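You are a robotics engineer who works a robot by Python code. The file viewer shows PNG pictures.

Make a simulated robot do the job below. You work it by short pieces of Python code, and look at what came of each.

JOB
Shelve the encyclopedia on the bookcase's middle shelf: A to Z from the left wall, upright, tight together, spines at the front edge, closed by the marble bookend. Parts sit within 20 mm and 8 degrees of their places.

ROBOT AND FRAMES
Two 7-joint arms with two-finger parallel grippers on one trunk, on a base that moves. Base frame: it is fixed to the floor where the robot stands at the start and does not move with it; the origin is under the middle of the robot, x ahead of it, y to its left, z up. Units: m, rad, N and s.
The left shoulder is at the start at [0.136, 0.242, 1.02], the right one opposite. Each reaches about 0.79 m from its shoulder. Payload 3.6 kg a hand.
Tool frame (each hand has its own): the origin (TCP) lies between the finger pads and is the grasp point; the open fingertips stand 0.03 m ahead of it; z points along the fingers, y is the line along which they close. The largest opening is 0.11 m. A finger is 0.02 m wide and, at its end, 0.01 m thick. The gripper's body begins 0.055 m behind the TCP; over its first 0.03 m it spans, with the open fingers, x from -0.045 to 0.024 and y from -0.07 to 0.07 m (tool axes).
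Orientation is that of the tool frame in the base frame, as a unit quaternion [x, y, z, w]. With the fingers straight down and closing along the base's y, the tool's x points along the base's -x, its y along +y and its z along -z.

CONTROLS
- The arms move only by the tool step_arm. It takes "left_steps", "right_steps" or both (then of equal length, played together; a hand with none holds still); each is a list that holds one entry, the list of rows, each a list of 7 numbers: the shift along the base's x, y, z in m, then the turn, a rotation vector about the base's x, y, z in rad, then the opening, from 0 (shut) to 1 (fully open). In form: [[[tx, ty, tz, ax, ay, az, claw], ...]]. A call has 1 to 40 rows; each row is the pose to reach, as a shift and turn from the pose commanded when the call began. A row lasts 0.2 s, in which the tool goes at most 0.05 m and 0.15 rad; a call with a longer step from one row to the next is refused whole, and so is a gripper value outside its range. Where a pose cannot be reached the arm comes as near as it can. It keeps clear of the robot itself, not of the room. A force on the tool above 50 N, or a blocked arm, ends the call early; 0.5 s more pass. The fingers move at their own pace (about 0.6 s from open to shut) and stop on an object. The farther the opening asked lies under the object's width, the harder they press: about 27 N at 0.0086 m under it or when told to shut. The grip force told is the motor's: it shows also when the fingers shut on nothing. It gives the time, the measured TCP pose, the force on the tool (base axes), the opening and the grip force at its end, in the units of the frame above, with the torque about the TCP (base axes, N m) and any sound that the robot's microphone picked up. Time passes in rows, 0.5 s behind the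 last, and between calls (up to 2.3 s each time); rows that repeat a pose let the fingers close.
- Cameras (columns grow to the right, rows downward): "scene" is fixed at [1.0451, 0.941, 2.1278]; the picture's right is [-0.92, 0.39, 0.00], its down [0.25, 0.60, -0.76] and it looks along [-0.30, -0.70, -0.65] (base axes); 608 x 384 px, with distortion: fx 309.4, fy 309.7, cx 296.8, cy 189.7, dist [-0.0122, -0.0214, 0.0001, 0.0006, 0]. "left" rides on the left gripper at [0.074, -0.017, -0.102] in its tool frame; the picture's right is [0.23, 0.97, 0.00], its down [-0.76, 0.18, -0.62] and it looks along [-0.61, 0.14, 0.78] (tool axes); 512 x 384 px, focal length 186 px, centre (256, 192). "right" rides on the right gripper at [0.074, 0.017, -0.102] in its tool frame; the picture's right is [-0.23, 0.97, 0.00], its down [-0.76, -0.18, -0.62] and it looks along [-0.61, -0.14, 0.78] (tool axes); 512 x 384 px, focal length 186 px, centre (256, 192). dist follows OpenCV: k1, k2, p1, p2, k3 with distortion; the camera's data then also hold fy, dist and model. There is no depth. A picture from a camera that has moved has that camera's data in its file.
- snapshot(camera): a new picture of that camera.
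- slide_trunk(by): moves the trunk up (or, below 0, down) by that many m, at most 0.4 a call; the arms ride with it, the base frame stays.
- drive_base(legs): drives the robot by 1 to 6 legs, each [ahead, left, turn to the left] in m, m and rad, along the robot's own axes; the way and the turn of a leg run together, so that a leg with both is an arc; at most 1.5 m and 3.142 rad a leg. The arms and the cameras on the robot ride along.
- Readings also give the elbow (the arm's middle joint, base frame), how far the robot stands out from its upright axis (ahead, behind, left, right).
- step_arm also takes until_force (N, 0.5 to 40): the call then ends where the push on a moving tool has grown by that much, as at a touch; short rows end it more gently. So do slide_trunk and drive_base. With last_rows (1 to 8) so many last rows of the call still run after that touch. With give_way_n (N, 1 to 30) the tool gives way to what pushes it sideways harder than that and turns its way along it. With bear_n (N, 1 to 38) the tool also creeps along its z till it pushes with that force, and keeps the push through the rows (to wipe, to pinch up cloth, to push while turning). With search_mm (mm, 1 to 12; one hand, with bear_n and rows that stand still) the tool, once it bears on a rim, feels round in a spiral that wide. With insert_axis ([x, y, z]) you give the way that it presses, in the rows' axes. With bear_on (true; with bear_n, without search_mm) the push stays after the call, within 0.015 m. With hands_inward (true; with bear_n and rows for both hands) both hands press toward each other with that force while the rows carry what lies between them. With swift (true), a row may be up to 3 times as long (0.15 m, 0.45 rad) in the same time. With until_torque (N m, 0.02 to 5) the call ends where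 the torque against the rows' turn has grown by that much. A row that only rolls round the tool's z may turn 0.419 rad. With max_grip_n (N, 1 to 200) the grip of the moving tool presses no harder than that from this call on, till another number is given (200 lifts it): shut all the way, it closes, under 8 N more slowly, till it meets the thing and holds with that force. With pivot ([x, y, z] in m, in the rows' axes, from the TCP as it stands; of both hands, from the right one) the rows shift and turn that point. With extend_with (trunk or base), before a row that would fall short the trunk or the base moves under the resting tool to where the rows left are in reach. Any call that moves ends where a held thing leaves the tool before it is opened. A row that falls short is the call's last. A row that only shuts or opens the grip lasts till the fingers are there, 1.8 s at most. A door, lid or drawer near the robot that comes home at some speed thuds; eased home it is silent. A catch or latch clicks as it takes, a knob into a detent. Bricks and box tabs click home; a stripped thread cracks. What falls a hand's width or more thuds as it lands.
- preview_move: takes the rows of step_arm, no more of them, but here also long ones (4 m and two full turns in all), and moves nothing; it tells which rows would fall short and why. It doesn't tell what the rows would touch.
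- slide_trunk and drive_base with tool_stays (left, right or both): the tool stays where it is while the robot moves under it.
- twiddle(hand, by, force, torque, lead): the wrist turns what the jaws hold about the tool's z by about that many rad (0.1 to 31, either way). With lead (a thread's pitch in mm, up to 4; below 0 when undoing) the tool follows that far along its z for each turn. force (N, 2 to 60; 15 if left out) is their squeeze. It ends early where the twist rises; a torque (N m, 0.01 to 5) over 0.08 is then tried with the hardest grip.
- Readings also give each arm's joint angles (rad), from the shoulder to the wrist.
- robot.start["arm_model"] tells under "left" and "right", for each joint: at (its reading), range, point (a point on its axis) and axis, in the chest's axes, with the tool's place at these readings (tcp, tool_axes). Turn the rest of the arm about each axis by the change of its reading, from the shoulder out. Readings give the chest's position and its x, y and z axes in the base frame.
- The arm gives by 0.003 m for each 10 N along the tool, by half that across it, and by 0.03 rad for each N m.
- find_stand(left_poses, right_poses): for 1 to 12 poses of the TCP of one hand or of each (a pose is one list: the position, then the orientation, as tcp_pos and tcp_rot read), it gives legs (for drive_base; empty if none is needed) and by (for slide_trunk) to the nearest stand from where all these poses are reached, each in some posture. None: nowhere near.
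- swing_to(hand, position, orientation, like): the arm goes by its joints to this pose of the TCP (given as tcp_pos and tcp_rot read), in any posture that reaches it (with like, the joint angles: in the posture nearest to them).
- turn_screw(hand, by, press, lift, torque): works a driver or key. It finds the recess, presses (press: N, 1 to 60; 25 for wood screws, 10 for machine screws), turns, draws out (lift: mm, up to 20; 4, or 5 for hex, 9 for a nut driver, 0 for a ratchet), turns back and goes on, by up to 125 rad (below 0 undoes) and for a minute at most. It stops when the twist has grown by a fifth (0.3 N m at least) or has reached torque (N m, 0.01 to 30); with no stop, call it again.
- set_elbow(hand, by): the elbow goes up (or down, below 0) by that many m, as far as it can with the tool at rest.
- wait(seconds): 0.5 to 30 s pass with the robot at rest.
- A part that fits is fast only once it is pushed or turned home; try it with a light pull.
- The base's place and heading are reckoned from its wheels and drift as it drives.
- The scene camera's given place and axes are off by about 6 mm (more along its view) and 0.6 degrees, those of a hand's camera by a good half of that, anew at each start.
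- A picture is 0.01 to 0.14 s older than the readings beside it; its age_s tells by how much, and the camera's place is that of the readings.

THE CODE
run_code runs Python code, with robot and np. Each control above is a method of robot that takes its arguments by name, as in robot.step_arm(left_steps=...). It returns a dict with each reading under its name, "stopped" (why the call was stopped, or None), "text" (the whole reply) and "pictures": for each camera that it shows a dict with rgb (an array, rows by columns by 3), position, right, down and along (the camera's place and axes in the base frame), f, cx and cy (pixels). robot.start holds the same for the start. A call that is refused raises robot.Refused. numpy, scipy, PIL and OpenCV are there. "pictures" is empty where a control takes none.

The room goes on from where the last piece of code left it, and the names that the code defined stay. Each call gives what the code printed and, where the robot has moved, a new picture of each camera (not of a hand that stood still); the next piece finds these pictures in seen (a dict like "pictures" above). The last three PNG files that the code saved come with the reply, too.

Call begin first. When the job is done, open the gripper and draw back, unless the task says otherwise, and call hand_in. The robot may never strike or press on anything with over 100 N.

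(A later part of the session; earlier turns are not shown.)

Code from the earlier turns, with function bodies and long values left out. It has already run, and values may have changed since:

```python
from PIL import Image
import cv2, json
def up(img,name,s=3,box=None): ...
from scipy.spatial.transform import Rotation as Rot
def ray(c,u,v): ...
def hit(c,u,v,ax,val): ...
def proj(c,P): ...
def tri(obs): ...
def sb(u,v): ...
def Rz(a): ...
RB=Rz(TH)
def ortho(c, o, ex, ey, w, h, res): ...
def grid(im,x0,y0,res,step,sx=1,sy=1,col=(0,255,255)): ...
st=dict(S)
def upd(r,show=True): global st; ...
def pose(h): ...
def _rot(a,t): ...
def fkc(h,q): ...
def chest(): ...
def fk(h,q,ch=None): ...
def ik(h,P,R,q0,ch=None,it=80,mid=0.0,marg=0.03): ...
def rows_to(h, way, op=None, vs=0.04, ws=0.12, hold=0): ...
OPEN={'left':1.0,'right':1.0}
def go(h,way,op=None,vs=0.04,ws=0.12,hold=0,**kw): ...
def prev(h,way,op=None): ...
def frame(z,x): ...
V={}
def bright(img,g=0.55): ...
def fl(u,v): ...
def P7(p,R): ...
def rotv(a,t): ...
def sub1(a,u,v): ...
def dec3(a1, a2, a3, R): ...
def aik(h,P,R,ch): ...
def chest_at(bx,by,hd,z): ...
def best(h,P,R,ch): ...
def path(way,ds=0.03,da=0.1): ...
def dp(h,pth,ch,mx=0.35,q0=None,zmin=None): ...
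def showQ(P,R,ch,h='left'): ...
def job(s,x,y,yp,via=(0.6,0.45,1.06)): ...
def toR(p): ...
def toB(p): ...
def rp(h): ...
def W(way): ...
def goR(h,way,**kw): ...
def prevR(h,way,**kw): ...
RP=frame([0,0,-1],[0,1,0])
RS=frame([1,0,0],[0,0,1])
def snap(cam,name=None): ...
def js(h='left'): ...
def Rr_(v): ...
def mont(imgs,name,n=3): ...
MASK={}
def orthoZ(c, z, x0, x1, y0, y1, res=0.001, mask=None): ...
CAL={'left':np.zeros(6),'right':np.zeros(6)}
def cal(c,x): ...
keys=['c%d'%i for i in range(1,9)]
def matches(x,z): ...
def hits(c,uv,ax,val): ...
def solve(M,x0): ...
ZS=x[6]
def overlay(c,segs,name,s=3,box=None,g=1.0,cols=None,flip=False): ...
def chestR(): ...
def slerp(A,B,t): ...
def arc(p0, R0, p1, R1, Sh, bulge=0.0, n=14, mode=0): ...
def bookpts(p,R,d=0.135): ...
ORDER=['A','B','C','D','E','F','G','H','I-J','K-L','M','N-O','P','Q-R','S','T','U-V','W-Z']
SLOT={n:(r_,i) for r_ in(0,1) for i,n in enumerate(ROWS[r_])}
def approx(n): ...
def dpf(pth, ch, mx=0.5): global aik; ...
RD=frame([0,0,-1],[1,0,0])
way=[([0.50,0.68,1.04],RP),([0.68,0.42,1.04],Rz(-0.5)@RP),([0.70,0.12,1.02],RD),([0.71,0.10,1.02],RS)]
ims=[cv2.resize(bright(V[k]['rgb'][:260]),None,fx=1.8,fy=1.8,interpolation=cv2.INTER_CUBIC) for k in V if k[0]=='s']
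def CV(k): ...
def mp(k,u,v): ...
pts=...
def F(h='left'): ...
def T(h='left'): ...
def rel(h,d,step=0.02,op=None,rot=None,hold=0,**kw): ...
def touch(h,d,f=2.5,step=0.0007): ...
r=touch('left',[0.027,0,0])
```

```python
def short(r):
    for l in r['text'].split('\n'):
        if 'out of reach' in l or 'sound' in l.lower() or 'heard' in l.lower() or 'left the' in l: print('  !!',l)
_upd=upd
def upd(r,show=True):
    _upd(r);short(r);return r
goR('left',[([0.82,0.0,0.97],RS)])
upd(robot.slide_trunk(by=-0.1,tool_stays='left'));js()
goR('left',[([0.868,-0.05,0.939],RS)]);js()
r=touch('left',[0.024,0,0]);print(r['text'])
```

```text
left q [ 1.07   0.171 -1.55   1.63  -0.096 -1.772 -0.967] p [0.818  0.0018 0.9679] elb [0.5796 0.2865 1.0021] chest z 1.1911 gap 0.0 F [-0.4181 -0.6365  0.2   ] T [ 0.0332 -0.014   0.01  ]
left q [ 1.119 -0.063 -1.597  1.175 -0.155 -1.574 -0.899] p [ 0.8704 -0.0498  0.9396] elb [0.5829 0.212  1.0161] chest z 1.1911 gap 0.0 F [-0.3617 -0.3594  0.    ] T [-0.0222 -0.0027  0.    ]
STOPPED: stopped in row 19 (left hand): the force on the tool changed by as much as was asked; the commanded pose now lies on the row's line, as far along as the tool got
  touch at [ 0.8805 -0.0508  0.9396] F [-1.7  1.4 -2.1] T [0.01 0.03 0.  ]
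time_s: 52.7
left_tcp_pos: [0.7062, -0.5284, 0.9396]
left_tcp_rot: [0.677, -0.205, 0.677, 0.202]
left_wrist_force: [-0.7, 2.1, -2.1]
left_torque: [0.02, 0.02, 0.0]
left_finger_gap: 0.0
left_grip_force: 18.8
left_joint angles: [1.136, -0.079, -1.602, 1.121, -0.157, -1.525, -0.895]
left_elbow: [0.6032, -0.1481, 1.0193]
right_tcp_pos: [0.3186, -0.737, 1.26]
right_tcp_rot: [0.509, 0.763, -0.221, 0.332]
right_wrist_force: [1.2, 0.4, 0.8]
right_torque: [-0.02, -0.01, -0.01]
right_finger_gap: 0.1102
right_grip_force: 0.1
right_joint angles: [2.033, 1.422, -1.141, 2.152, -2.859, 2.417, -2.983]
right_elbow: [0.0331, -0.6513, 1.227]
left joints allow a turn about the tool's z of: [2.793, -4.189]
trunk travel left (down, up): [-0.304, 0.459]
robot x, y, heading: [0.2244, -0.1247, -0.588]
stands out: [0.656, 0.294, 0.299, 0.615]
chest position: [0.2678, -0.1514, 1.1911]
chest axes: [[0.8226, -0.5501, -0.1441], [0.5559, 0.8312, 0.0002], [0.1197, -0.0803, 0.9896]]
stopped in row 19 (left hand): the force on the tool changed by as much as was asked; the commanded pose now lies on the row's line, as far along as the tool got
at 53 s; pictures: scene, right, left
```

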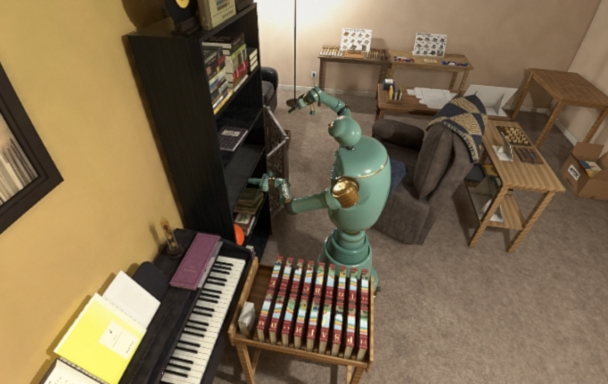

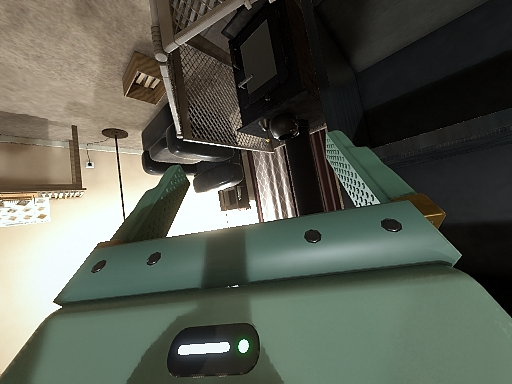

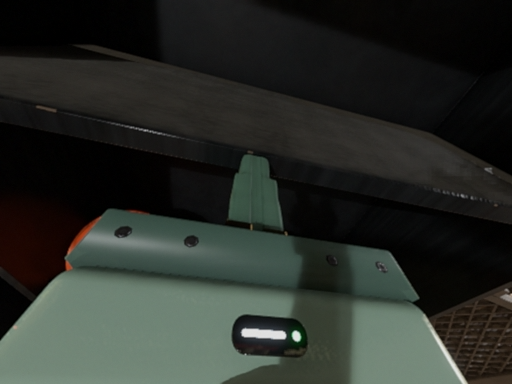

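```python
def fine(h,P,R,tol=0.0006,n=2):
    for i in range(n):
        p,Q=rp(h)
        if np.linalg.norm(p-P)<tol and np.linalg.norm(Rot.from_matrix(R@Q.T).as_rotvec())<0.004: break
        goR(h,[(P,R)])
PR={}
PR['e1']=rp('left')[0]
rel('left',[-0.015,0,0])
goR('left',[([0.865,-0.05,0.975],RS),([0.897,-0.05,0.975],RS),([0.897,-0.05,0.967],RS)]);touch('left',[0,0,-0.016]);PR['t1']=rp('left')[0]
rel('left',[0,0,0.015])
goR('left',[([0.897,0.19,0.975],RS),([0.897,0.19,0.967],RS)]);touch('left',[0,0,-0.016]);PR['t2']=rp('left')[0]
rel('left',[0,0,0.015])
goR('left',[([0.865,0.19,0.975],RS),([0.868,0.19,0.939],RS)]);touch('left',[0.024,0,0]);PR['e2']=rp('left')[0]
rel('left',[-0.025,0,0])
goR('left',[([0.86,0.255,1.03],RS),([0.866,0.255,1.03],RS)]);touch('left',[0.024,0,0]);PR['w']=rp('left')[0]
c=snap('left','s5');up(bright(c['rgb']),'a.png',3,(100,0,400,260))
rel('left',[-0.025,0,0]);js()
```

```text
STOPPED: stopped in row 12 (left hand): the force on the tool changed by as much as was asked; the commanded pose now lies on the row's line, as far along as the tool got
  touch at [ 0.8959 -0.0515  0.9617] F [-0.4  0.4  1.5] T [ 0.01 -0.04  0.01]
STOPPED: stopped in row 11 (left hand): the force on the tool changed by as much as was asked; the commanded pose now lies on the row's line, as far along as the tool got
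  touch at [0.8978 0.1889 0.9623] F [-1.2 -0.6  2.5] T [-0.01 -0.03 -0.01]
STOPPED: stopped in row 25 (left hand): the force on the tool changed by as much as was asked; the commanded pose now lies on the row's line, as far along as the tool got
  touch at [0.8829 0.1911 0.9393] F [-1.   0.3 -0.1] T [-0.04 -0.01 -0.02]
STOPPED: stopped in row 25 (left hand): the force on the tool changed by as much as was asked; the commanded pose now lies on the row's line, as far along as the tool got
  touch at [0.8794 0.2537 1.0321] F [-1.9  0.1 -1.2] T [ 0.03  0.07 -0.01]
left q [ 1.239  0.93  -1.52   2.005 -0.126 -1.314 -1.007] p [0.8549 0.2522 1.032 ] elb [0.5133 0.4906 1.0948] chest z 1.1917 gap 0.0 F [ 0.7211 -0.0024  0.2   ] T [ 0.0055 -0.0083 -0.01  ]
at 78 s; pictures: scene, left, a.png
```

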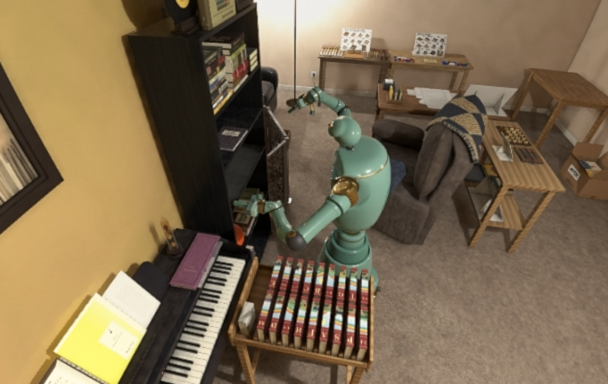

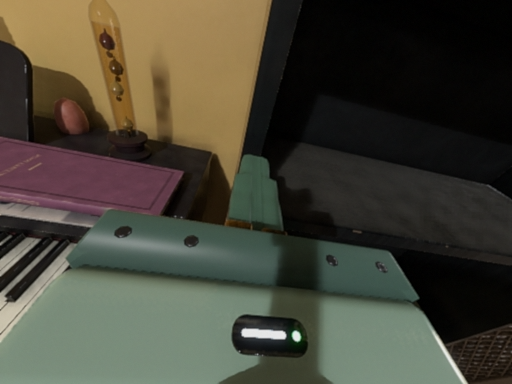

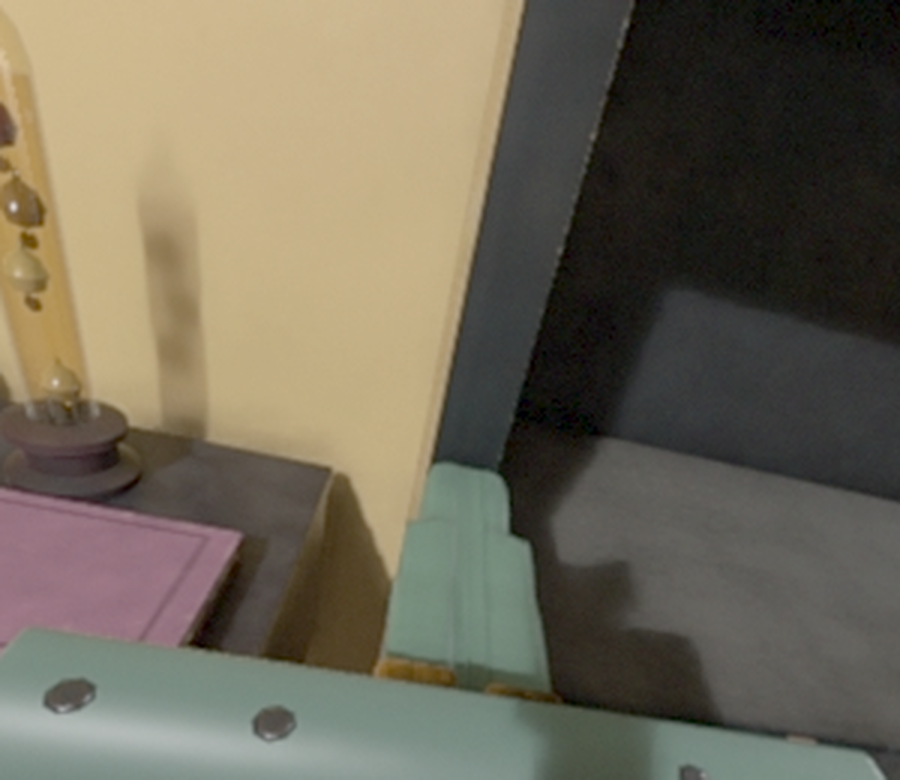

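```python
dth=np.radians(-0.95);Rn=Rz(-dth)   # old room -> new room
RB=RB@Rz(dth)
for k,c in V.items():
    if k[0] in 'cs':
        for a in('position','right','down','along'): c[a]=Rn@c[a]
        c['tool']=(Rn@c['tool'][0],Rn@c['tool'][1])
for k in PR: print(k,Rn@PR[k])
XE=0.9103;XW=0.9051;YW=0.2615;ZSH=0.9515
def slot(n):
    r_,i=SLOT[n]
    xo=0.183+0.0542*i;yo=(0.6905,0.4895)[1-r_]-0.016*(xo-0.347)
    return Rn@[xo+0.0181*(yo-0.6),yo,ZS]
print({n:slot(n)[:2].round(4) for n in ORDER})
goR('left',[([0.74,0.15,1.05],RS)],op=0.38)
upd(robot.slide_trunk(by=0.08,tool_stays='left'))
Ro=frame([0.55*np.cos(0.4),0.83*np.cos(0.4),-np.sin(0.4)],[0,0,-1])
way=[([0.66,-0.36,1.13],Ro)]
js('right');print(prevR('right',way))
Q,E,mg=aik('right',*way[0],chestR());k=np.argsort(-mg)[:6];print(Q[k].round(2),E[k].round(2),mg[k])
```

```text
e1 [ 0.8813 -0.0362  0.9396]
t1 [ 0.8967 -0.0366  0.9617]
t2 [0.8945 0.2038 0.9623]
e2 [0.8796 0.2057 0.9393]
w [0.8751 0.2683 1.0321]
{'A': array([0.3357, 0.6962]), 'B': array([0.3896, 0.4952]), 'C': array([0.4438, 0.4952]), 'D': array([0.5525, 0.6963]), 'E': array([0.6064, 0.4953]), 'F': array([0.3899, 0.6962]), 'G': array([0.2812, 0.4951]), 'H': array([0.4441, 0.6962]), 'I-J': array([0.1732, 0.6961]), 'K-L': array([0.1729, 0.4951]), 'M': array([0.6067, 0.6963]), 'N-O': array([0.5522, 0.4953]), 'P': array([0.2274, 0.6961]), 'Q-R': array([0.498 , 0.4952]), 'S': array([0.2816, 0.6962]), 'T': array([0.2271, 0.4951]), 'U-V': array([0.4983, 0.6963]), 'W-Z': array([0.3354, 0.4952])}
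right q [ 1.955  1.377 -1.166  2.096 -2.862  2.367 -2.951] p [ 0.6798 -0.4265  1.3391] elb [ 0.3917 -0.5142  1.3064] chest z 1.271 gap 0.1102 F [ 0.1601  0.4737 -0.5   ] T [-0.0031  0.0221  0.04  ]
right hand would fall short: row 8, 9, 10, 11, 12, 13, 14 (row 8: joint 7 at its end (1 is at the shoulder); short by 0.014 m and 0.105 rad; another posture of the arm reaches the last pose; with extend_with the robot looks for a place from which the rows are in reach)
[[ 0.06  0.74  0.6   1.92 -1.92  1.84  1.72]
 [ 0.11  0.68  0.62  1.92 -2.01  1.94  1.69]
 [ 0.16  0.63  0.64  1.92 -2.12  2.04  1.65]
 [ 0.21  0.57  0.67  1.92 -2.23  2.16  1.59]
 [-0.24  1.03  0.57  1.92 -1.47  1.39  1.78]
 [-0.32  1.09  0.58  1.92 -1.38  1.31  1.76]] [[ 0.33 -0.44  1.05]
 [ 0.34 -0.43  1.04]
 [ 0.35 -0.41  1.03]
 [ 0.36 -0.4   1.02]
 [ 0.29 -0.49  1.12]
 [ 0.28 -0.5   1.14]] [0.5909 0.5909 0.5909 0.5909 0.5909 0.5909]
at 81 s; pictures: scene, right, left
```

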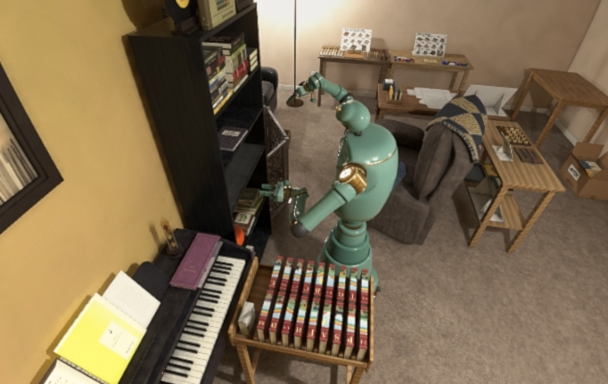

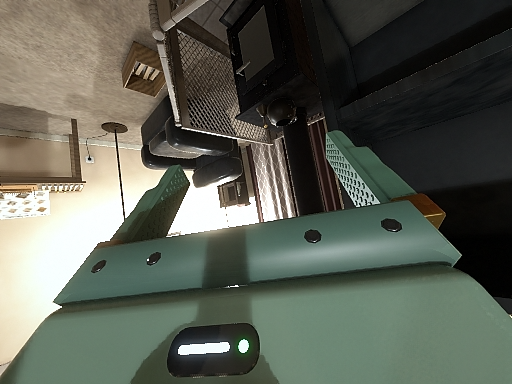

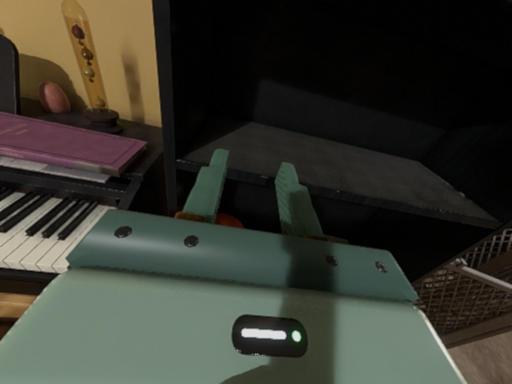

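```python
p,R=rp('right')
Ro=frame([0.55,0.83,0.0],[0,0,1])
way=[([0.66,-0.42,1.25],R@Rz(-1.5)),([0.66,-0.40,1.18],R@Rz(-2.8)),([0.64,-0.33,1.10],Ro)]
t=prevR('right',way);print(t,len(rows_to('right',W(way))[0]))
if t.startswith('every'):
    goR('right',way[:2]);goR('right',way[2:]);js('right')
```

```text
right hand would fall short: row 4, 5, 6, 7, 8, 9, 10, 11, 12, 13, 14, 15, 16, 17, 18, 19, 20, 21, 22, 23, 24, 25, 26, 27, 28, 29, 30, 31 (row 4: joint 1, 7 at its end (1 is at the shoulder); short by 0.005 m and 0.087 rad; another posture of the arm reaches the last pose; with extend_with the robot looks for a place from which the rows are in reach) 40
at 81 s; pictures: scene
```

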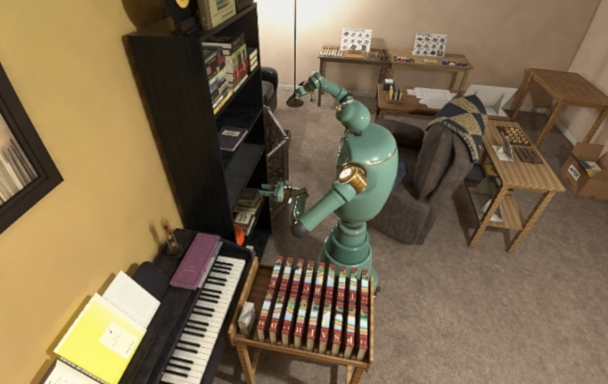

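```python
way=[([0.66,-0.42,1.25],R@Rz(1.5)),([0.66,-0.40,1.18],R@Rz(2.8)),([0.64,-0.33,1.10],Ro)]
t=prevR('right',way);print(t,len(rows_to('right',W(way))[0]))
if t.startswith('every'):
    goR('right',way[:2]);goR('right',way[2:]);js('right')
else:
    Q,E,mg=aik('right',*way[-1],chestR());k=np.argsort(-mg)[:6];print(Q[k].round(2),E[k].round(2),mg[k])
```

```text
every row is in reach 38
right q [ 0.845  1.686 -1.422  1.918 -2.388 -1.049  0.981] p [ 0.6387 -0.3308  1.1003] elb [ 0.3064 -0.5293  1.2778] chest z 1.2724 gap 0.1102 F [ 0.3346 -0.1342  0.2   ] T [ 0.0031 -0.0221 -0.02  ]
at 90 s; pictures: scene, right, left
```

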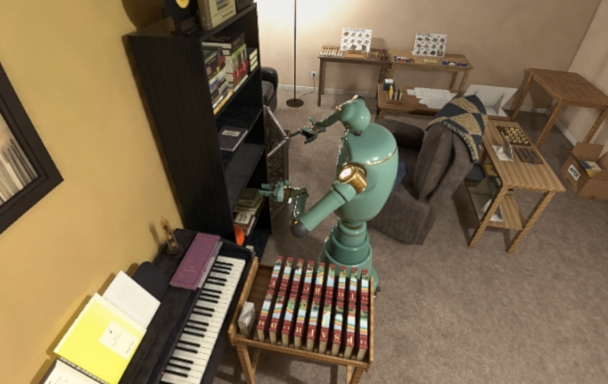

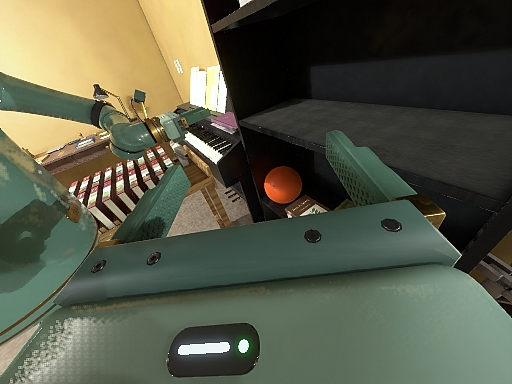

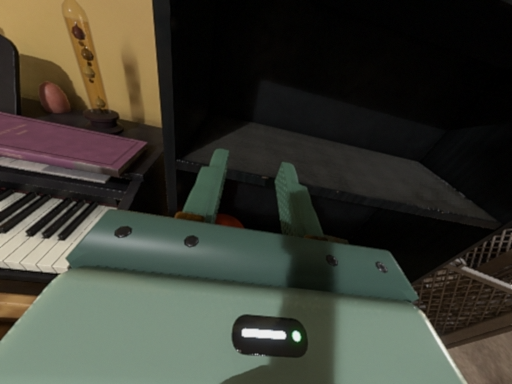

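```python
m=np.ones((384,512),np.uint8)
cv2.fillPoly(m,[np.array([(0,335),(60,255),(100,203),(170,208),(195,168),(212,144),(233,146),(232,170),(222,216),(278,224),(271,180),(279,157),(298,160),(305,183),(328,230),(392,243),(423,296),(475,384),(0,384)])],0);MASK['left42']=m
X0,X1,Y0,Y1=0.12,0.72,0.38,0.82
def mosaic(keys,res=0.0005):
    num=0;den=0
    for k in keys:
        c=CV(k);im,m=orthoZ(c,ZS,X0,X1,Y0,Y1,res=res,mask=MASK['left'])
        U,Vv=np.meshgrid(X0+np.arange(im.shape[1])*res,Y1-np.arange(im.shape[0])*res)
        d2=(U-c['position'][0])**2+(Vv-c['position'][1])**2+(ZS-c['position'][2])**2
        w=cv2.erode(m,np.ones((15,15),np.uint8))/d2**2;num=num+im*w[...,None];den=den+w
    return (num/(den[...,None]+1e-9)).astype(np.uint8)
REF=mosaic(keys)
def rect(p,dx,dy): return [p+[a*dx,b*dy,0] for a,b in((-1,-1),(1,-1),(1,1),(-1,1),(-1,-1))]
def safe(h,way,**kw):
    # split long ways into calls of at most 40 rows, each previewed first
    i=0
    while i<len(way):
        j=len(way)
        while j>i+1 and len(rows_to(h,W(way[i:j]),None,kw.get('vs',0.04),kw.get('ws',0.12))[0])>40: j-=1
        t=prevR(h,way[i:j])
        if not t.startswith('every'): raise RuntimeError(t)
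        r=goR(h,way[i:j],**kw)
        if r['stopped']: raise RuntimeError(r['stopped'])
        i=j
    return r
s=slot('A')
way=[([0.71,0.10,1.02],RS),([0.70,0.12,1.02],RD),([0.68,0.42,1.02],Rz(-0.5)@RP),([0.5,0.66,1.0],RP),([s[0],s[1],0.96],RP),([s[0],s[1],0.90],RP)]
safe('left',way);fine('left',*way[-1]);js()
c=snap('left','hA');c=CV('hA')
overlay(c,[rect(slot(n),0.015,0.095) for n in ORDER],'a.png',3,(0,0,512,260))
im=REF.copy()
for n in ORDER:
    q=np.array(rect(slot(n),0.015,0.095));cv2.polylines(im,[np.round(np.c_[(q[:,0]-X0)/0.0005,(Y1-q[:,1])/0.0005]).astype(np.int32)],False,(0,255,255),1)
Image.fromarray(im).save('b.png')
```

```text
left q [ 0.81   1.934 -1.862  1.571  2.272 -0.62  -2.152] p [0.3356 0.6952 0.8977] elb [0.2382 0.57   1.3288] chest z 1.2728 gap 0.0417 F [-0.2522  0.1908 -0.7   ] T [ 0.0031 -0.0221  0.03  ]
at 100 s; pictures: scene, left, a.png, b.png
```

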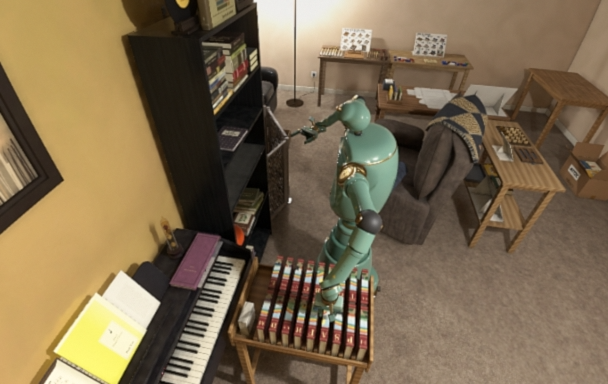

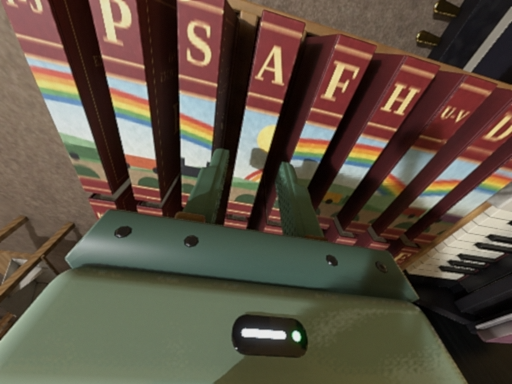

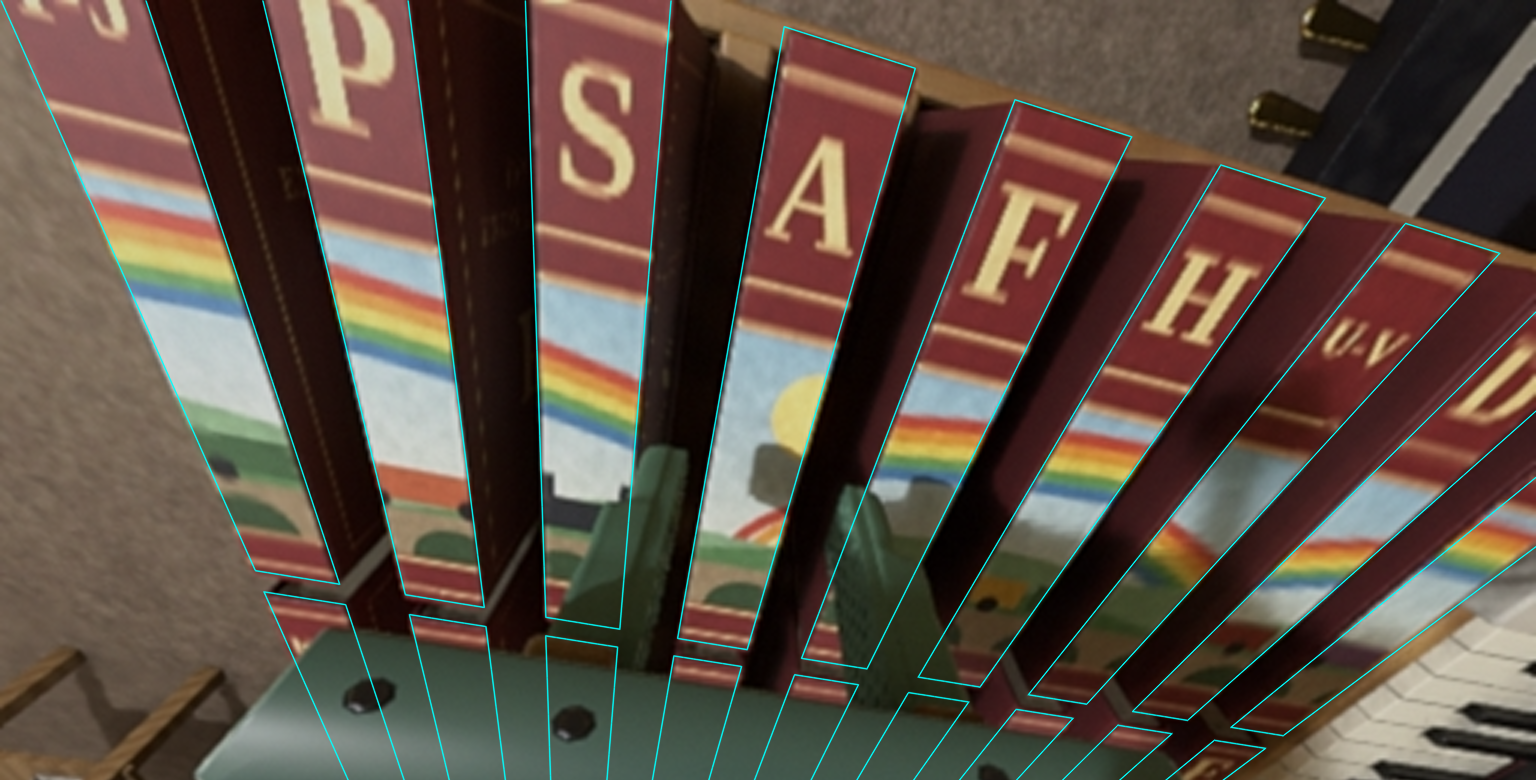

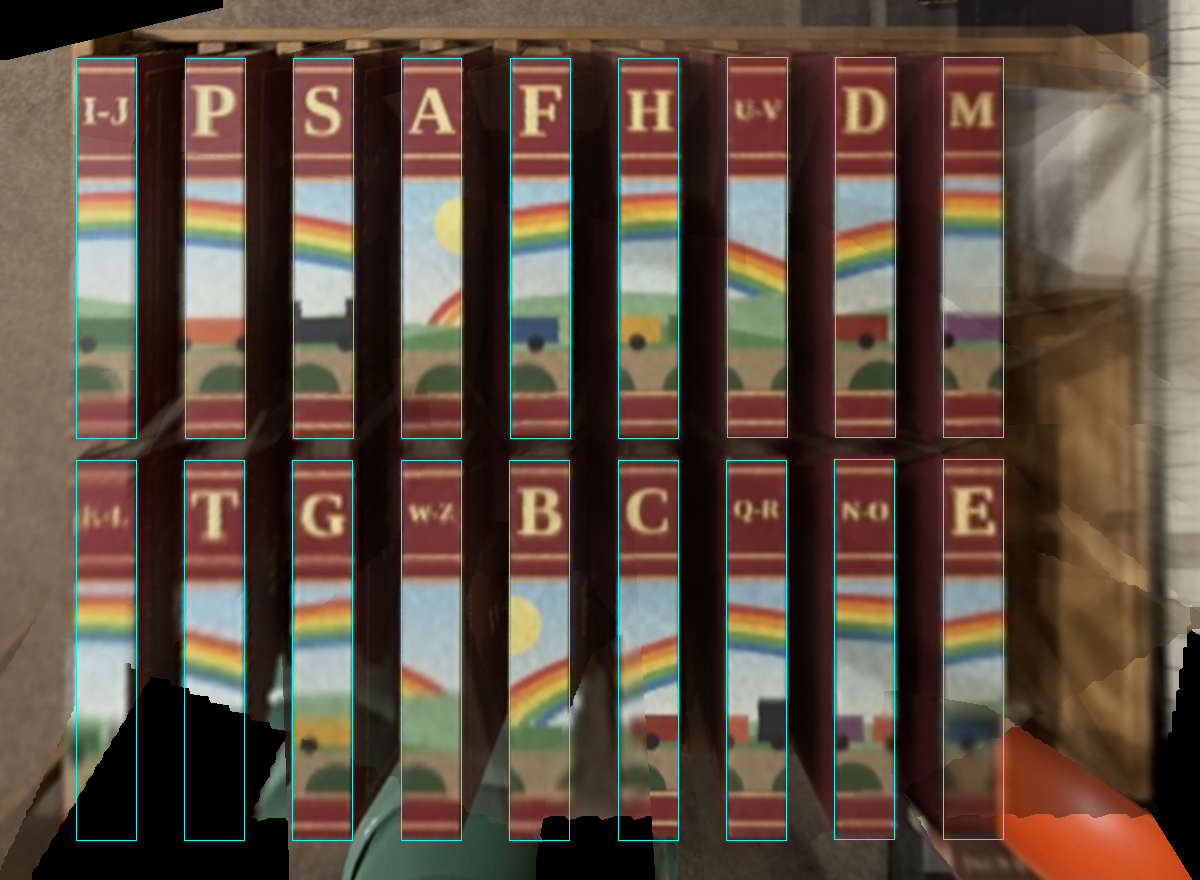

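```python
def ori(h,R): return (Rot.from_matrix(rp(h)[1]@R.T).as_rotvec()).round(4)
goR('left',[([s[0],s[1],0.875],RP)],vs=0.01);js()
r=goR('left',[([s[0],s[1],0.826],RP)],vs=0.004,until_force=4);js();print(ori('left',RP))
if not r['stopped']:
    r=rel('left',[0,0,0],op=0.0,hold=3);js();print(st['left_grip_force'])
    snap('left','gA')
    r=rel('left',[0,0,0.02],step=0.004,hold=4);js();print(r['text'])
```

```text
left q [ 0.834  1.869 -1.925  1.515  2.297 -0.576 -2.19 ] p [0.3375 0.6966 0.8775] elb [0.2446 0.5726 1.3105] chest z 1.2728 gap 0.0417 F [0.443  0.0614 0.    ] T [ 0.0057 -0.0082  0.    ]
left q [ 0.911  1.714 -2.126  1.382  2.466 -0.457 -2.367] p [0.3363 0.6956 0.8255] elb [0.2741 0.579  1.2726] chest z 1.2728 gap 0.0417 F [0.8553 0.3442 0.3   ] T [0.0221 0.0031 0.05  ]
[ 0.0027  0.0008 -0.002 ]
left q [ 0.923  1.712 -2.138  1.374  2.498 -0.468 -2.391] p [0.3366 0.6958 0.8254] elb [0.2698 0.5822 1.2726] chest z 1.2728 gap 0.0301 F [0.1908 0.2522 0.4   ] T [ 0.0335 -0.0134  0.02  ]
26.9
left q [ 0.892  1.777 -2.053  1.428  2.403 -0.513 -2.306] p [0.3347 0.6965 0.845 ] elb [0.2613 0.5775 1.2895] chest z 1.2734 gap 0.0301 F [-0.8294 -0.2052 -5.6   ] T [0.0082 0.0057 0.05  ]
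time_s: 106.7
left_tcp_pos: [0.67, 0.385, 0.845]
left_tcp_rot: [0.885, 0.465, -0.002, 0.002]
left_wrist_force: [-0.8, 0.3, -5.6]
left_mean force: [-0.22, 0.08, -5.34]
left_torque: [0.01, 0.0, 0.05]
left_finger_gap: 0.0301
left_grip_force: 27.3
left_joint angles: [0.892, 1.777, -2.053, 1.428, 2.403, -0.513, -2.306]
left_elbow: [0.5421, 0.3284, 1.2895]
right_tcp_pos: [0.3417, -0.6344, 1.1032]
right_tcp_rot: [0.696, 0.136, 0.693, -0.134]
right_wrist_force: [0.1, -0.3, -0.7]
right_mean force: [0.35, 0.16, 0.31]
right_torque: [-0.03, 0.03, 0.02]
right_finger_gap: 0.1102
right_grip_force: 0.0
right_joint angles: [0.845, 1.684, -1.422, 1.918, -2.388, -1.045, 0.979]
right_elbow: [-0.0468, -0.6098, 1.2778]
left joints allow a turn about the tool's z of: [0.873, -5.585]
trunk travel left (down, up): [-0.386, 0.377]
robot x, y, heading: [0.2244, -0.1247, -0.588]
stands out: [0.452, 0.294, 0.772, 0.618]
chest position: [0.249, -0.1396, 1.2734]
chest axes: [[0.8284, -0.5542, -0.0817], [0.556, 0.8312, -0.0005], [0.0682, -0.045, 0.9967]]
at 107 s; pictures: scene, left
```

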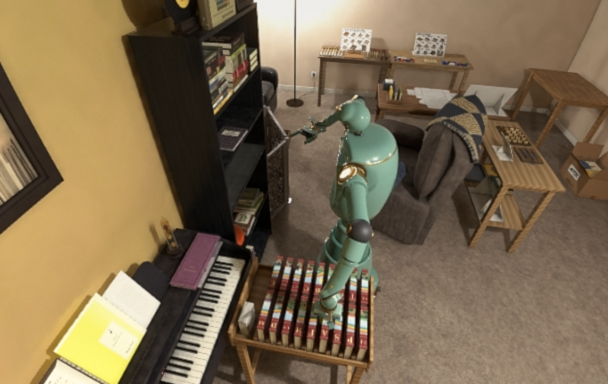

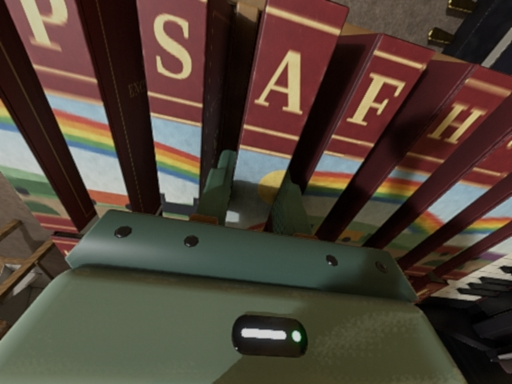

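```python
p,R=rp('left')
safe('left',[([s[0],s[1],1.03],RP)],vs=0.02);js();snap('left','lA')
up(snap('scene')['rgb'],'a.png',6,(240,230,400,384))
safe('left',[([0.5,0.66,1.04],RP),([0.68,0.42,1.04],Rz(-0.5)@RP),([0.70,0.12,1.02],RD)],vs=0.03,ws=0.1);js()
c=snap('right','rA');up(c['rgb'],'b.png',5,(120,0,340,200))
```

```text
left q [ 0.757  2.25  -1.571  1.74   2.368 -0.956 -2.049] p [0.3364 0.6962 1.0309] elb [0.19   0.5292 1.405 ] chest z 1.2734 gap 0.0301 F [ 0.2828 -0.4123 -5.6   ] T [-0.0273 -0.0309  0.02  ]
left q [ 1.091  0.37  -1.049  1.754  2.04  -2.471 -1.04 ] p [0.7005 0.1196 1.0188] elb [0.5638 0.359  1.123 ] chest z 1.2736 gap 0.0301 F [ 0.5561 -0.1036 -4.8   ] T [-0.0057  0.0082  0.01  ]
at 116 s; pictures: scene, right, left, a.png, b.png
```

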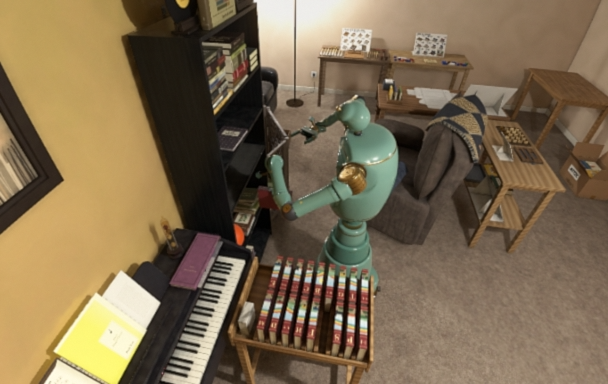

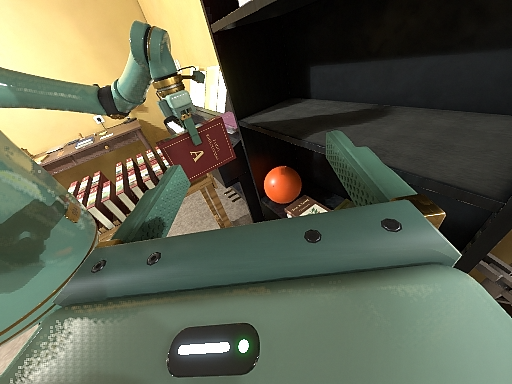

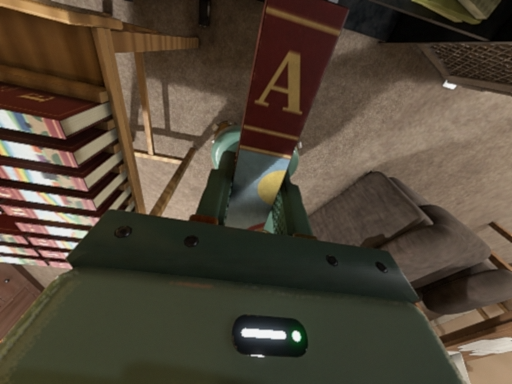

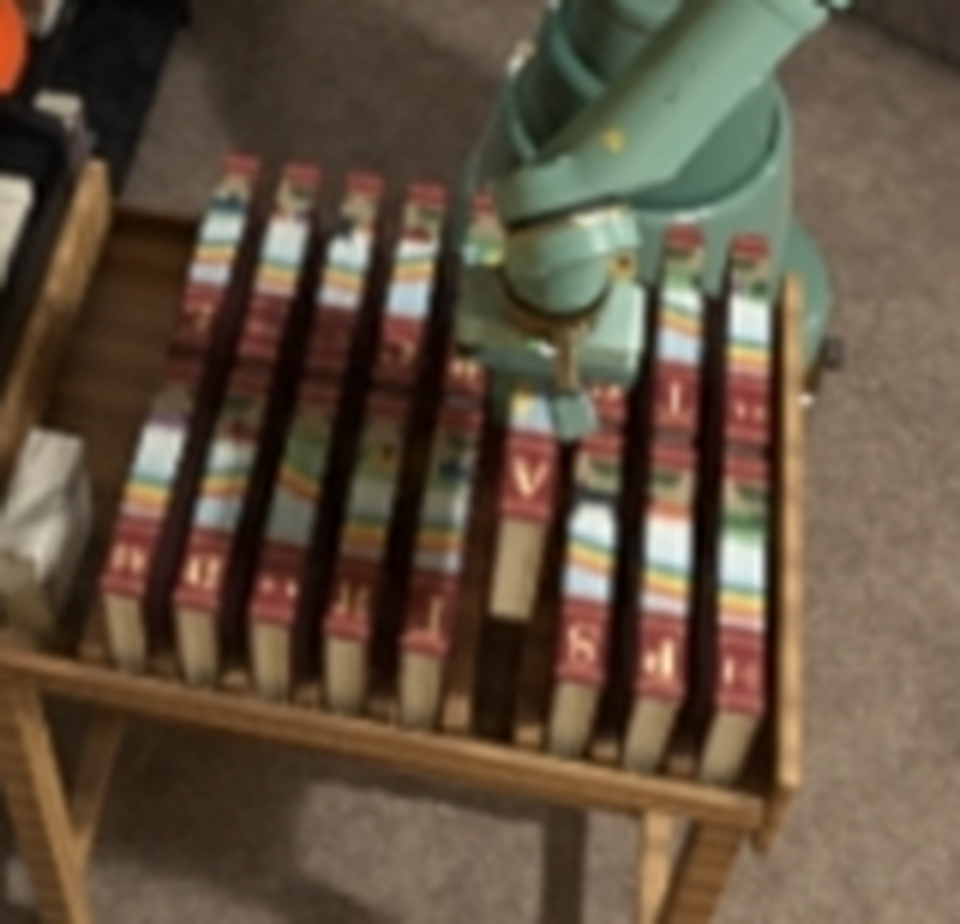

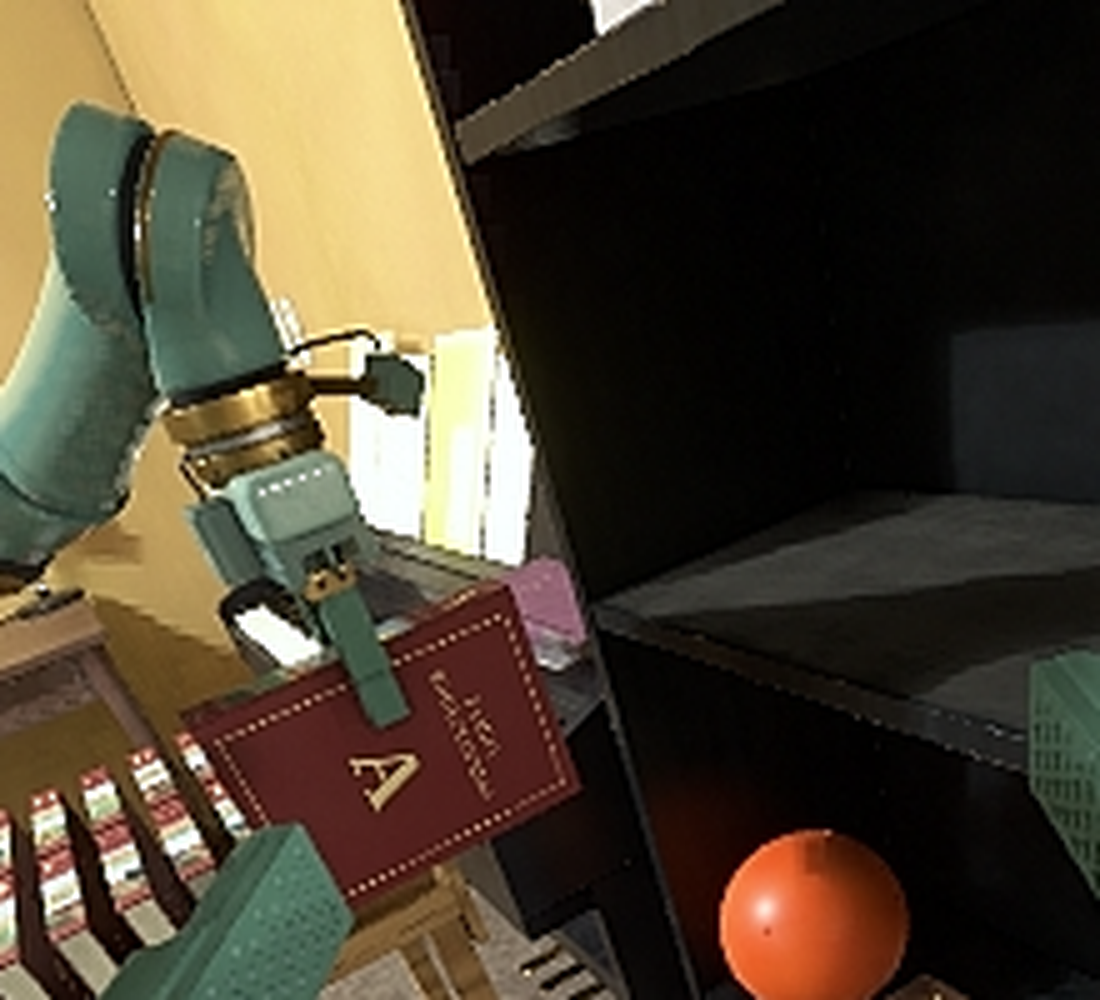

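```python
p,R=rp('left')
for u,v in[(187,718),(507,585),(581,790)]: print(hit(V['rA'],120+(u+.5)/5-.5,(v+.5)/5-.5,1,p[1]-0.015)-p)
snap('left','dA')
safe('left',[([0.71,0.10,1.04],RS)],ws=0.08);upd(robot.wait(seconds=1.0));js();print(ori('left',RS))
snap('left','uA');c=snap('right','rA2');p,R=rp('left')
def face(p,R,y,d=0.13): return [p+R@[a,y,b] for a,b in((-.095,-.0085),(.095,-.0085),(.095,d-.0085),(-.095,d-.0085),(-.095,-.0085))]
overlay(c,[face(p,R,0.015)],'a.png',5,(120,0,340,200))
Image.fromarray(np.hstack([cv2.resize(V[k]['rgb'][:250,190:370],None,fx=3,fy=3,interpolation=cv2.INTER_CUBIC) for k in('gA','dA','uA')])).save('b.png')
```

```text
[-0.0978 -0.015   0.0203]
[ 0.0873 -0.015   0.0193]
[ 0.0903 -0.015  -0.1157]
left q [ 0.866  0.482 -1.6    2.07  -0.168 -1.937 -0.937] p [0.709  0.0998 1.0409] elb [0.506  0.388  1.0641] chest z 1.2713 gap 0.0301 F [-0.5159 -0.839  -5.2   ] T [0.0127 0.2997 0.    ]
[ 0.0024  0.0067 -0.0006]
at 121 s; pictures: scene, left, a.png, b.png
```

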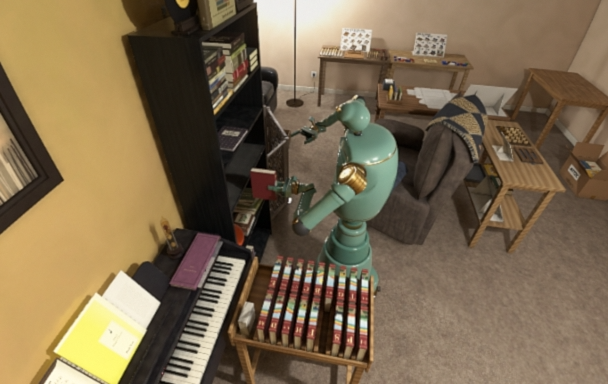

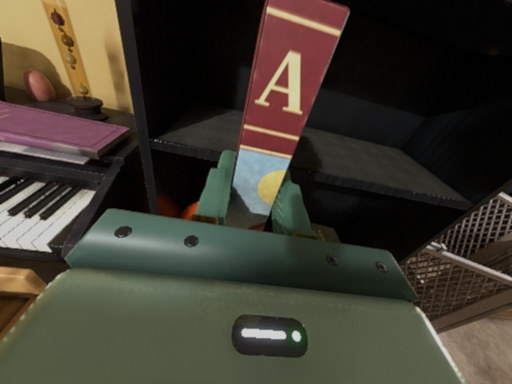

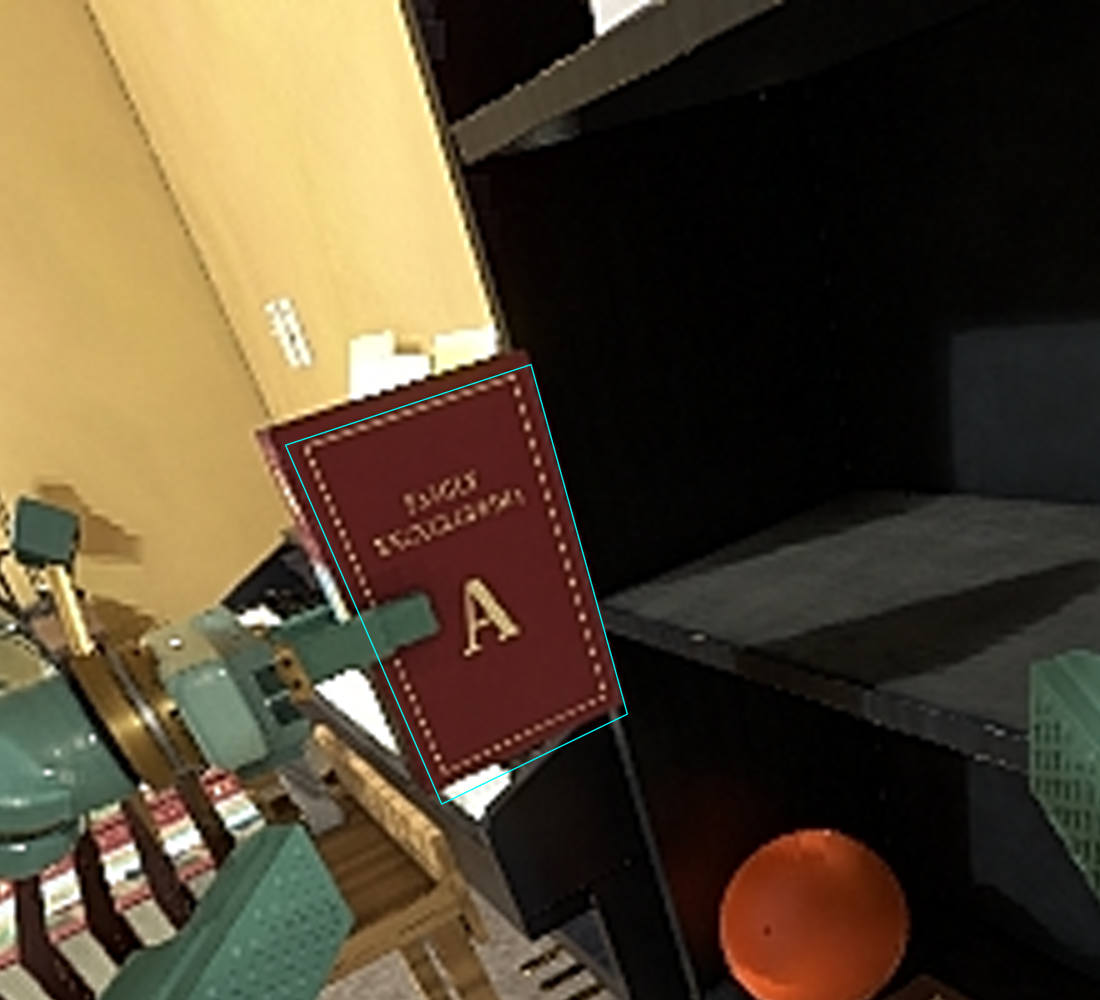

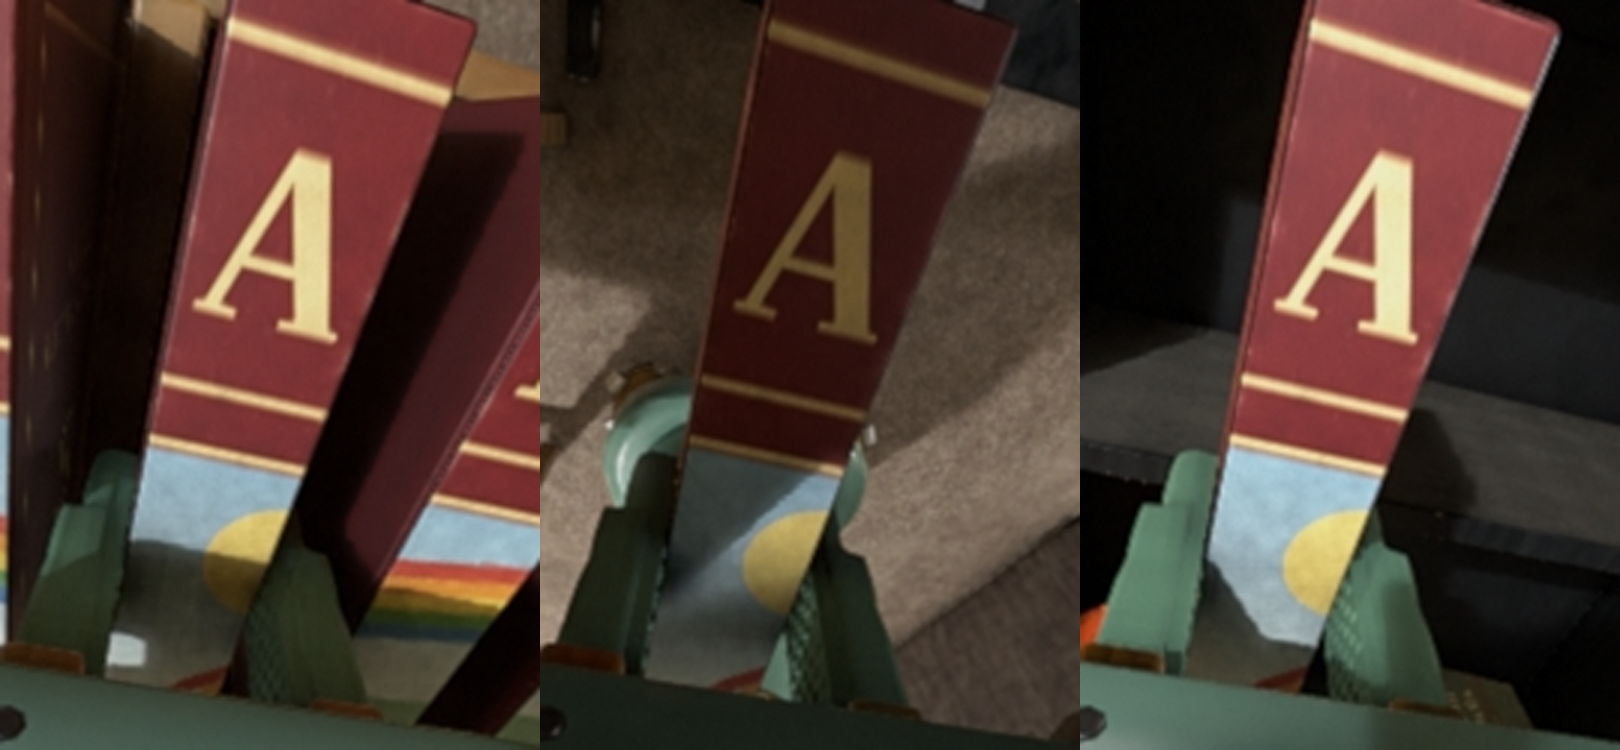

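```python
ZH=ZSH+0.095
yp=YW-0.015
safe('left',[([0.755,yp-0.009,ZH+0.006],RS)],vs=0.03);fine('left',np.array([0.755,yp-0.009,ZH+0.006]),RS,0.001);js();print(ori('left',RS))
r=goR('left',[([0.871,yp-0.009,ZH+0.005],RS)],vs=0.005,until_force=4);js();print(ori('left',RS))
if not r['stopped']:
    touch('left',[0,0.016,0],f=2.5,step=0.0006);print(ori('left',RS))
c=snap('right');up(bright(c['rgb'],0.7),'a.png',5,(150,0,370,180))
```

```text
left q [ 1.045  0.909 -1.67   2.129 -0.248 -1.576 -0.827] p [0.754  0.2381 1.0527] elb [0.4727 0.4983 1.1462] chest z 1.2711 gap 0.0301 F [ 0.6856  0.5916 -4.7   ] T [0.0317 0.3249 0.04  ]
[-0.0027 -0.0008 -0.0047]
left q [ 1.196  0.73  -1.663  1.705 -0.236 -1.278 -0.845] p [0.8708 0.2372 1.0513] elb [0.5229 0.4551 1.157 ] chest z 1.2727 gap 0.0301 F [ 0.3298  0.2263 -5.9   ] T [-0.0043  0.3245  0.02  ]
[0.0095 0.0029 0.0056]
STOPPED: stopped in row 18 (left hand): the force on the tool changed by as much as was asked; the commanded pose now lies on the row's line, as far along as the tool got
  touch at [0.8723 0.2462 1.0519] F [ 0.1 -0.7 -5.2] T [-0.07  0.3  -0.03]
[0.0014 0.0049 0.0011]
at 134 s; pictures: scene, left, a.png
```

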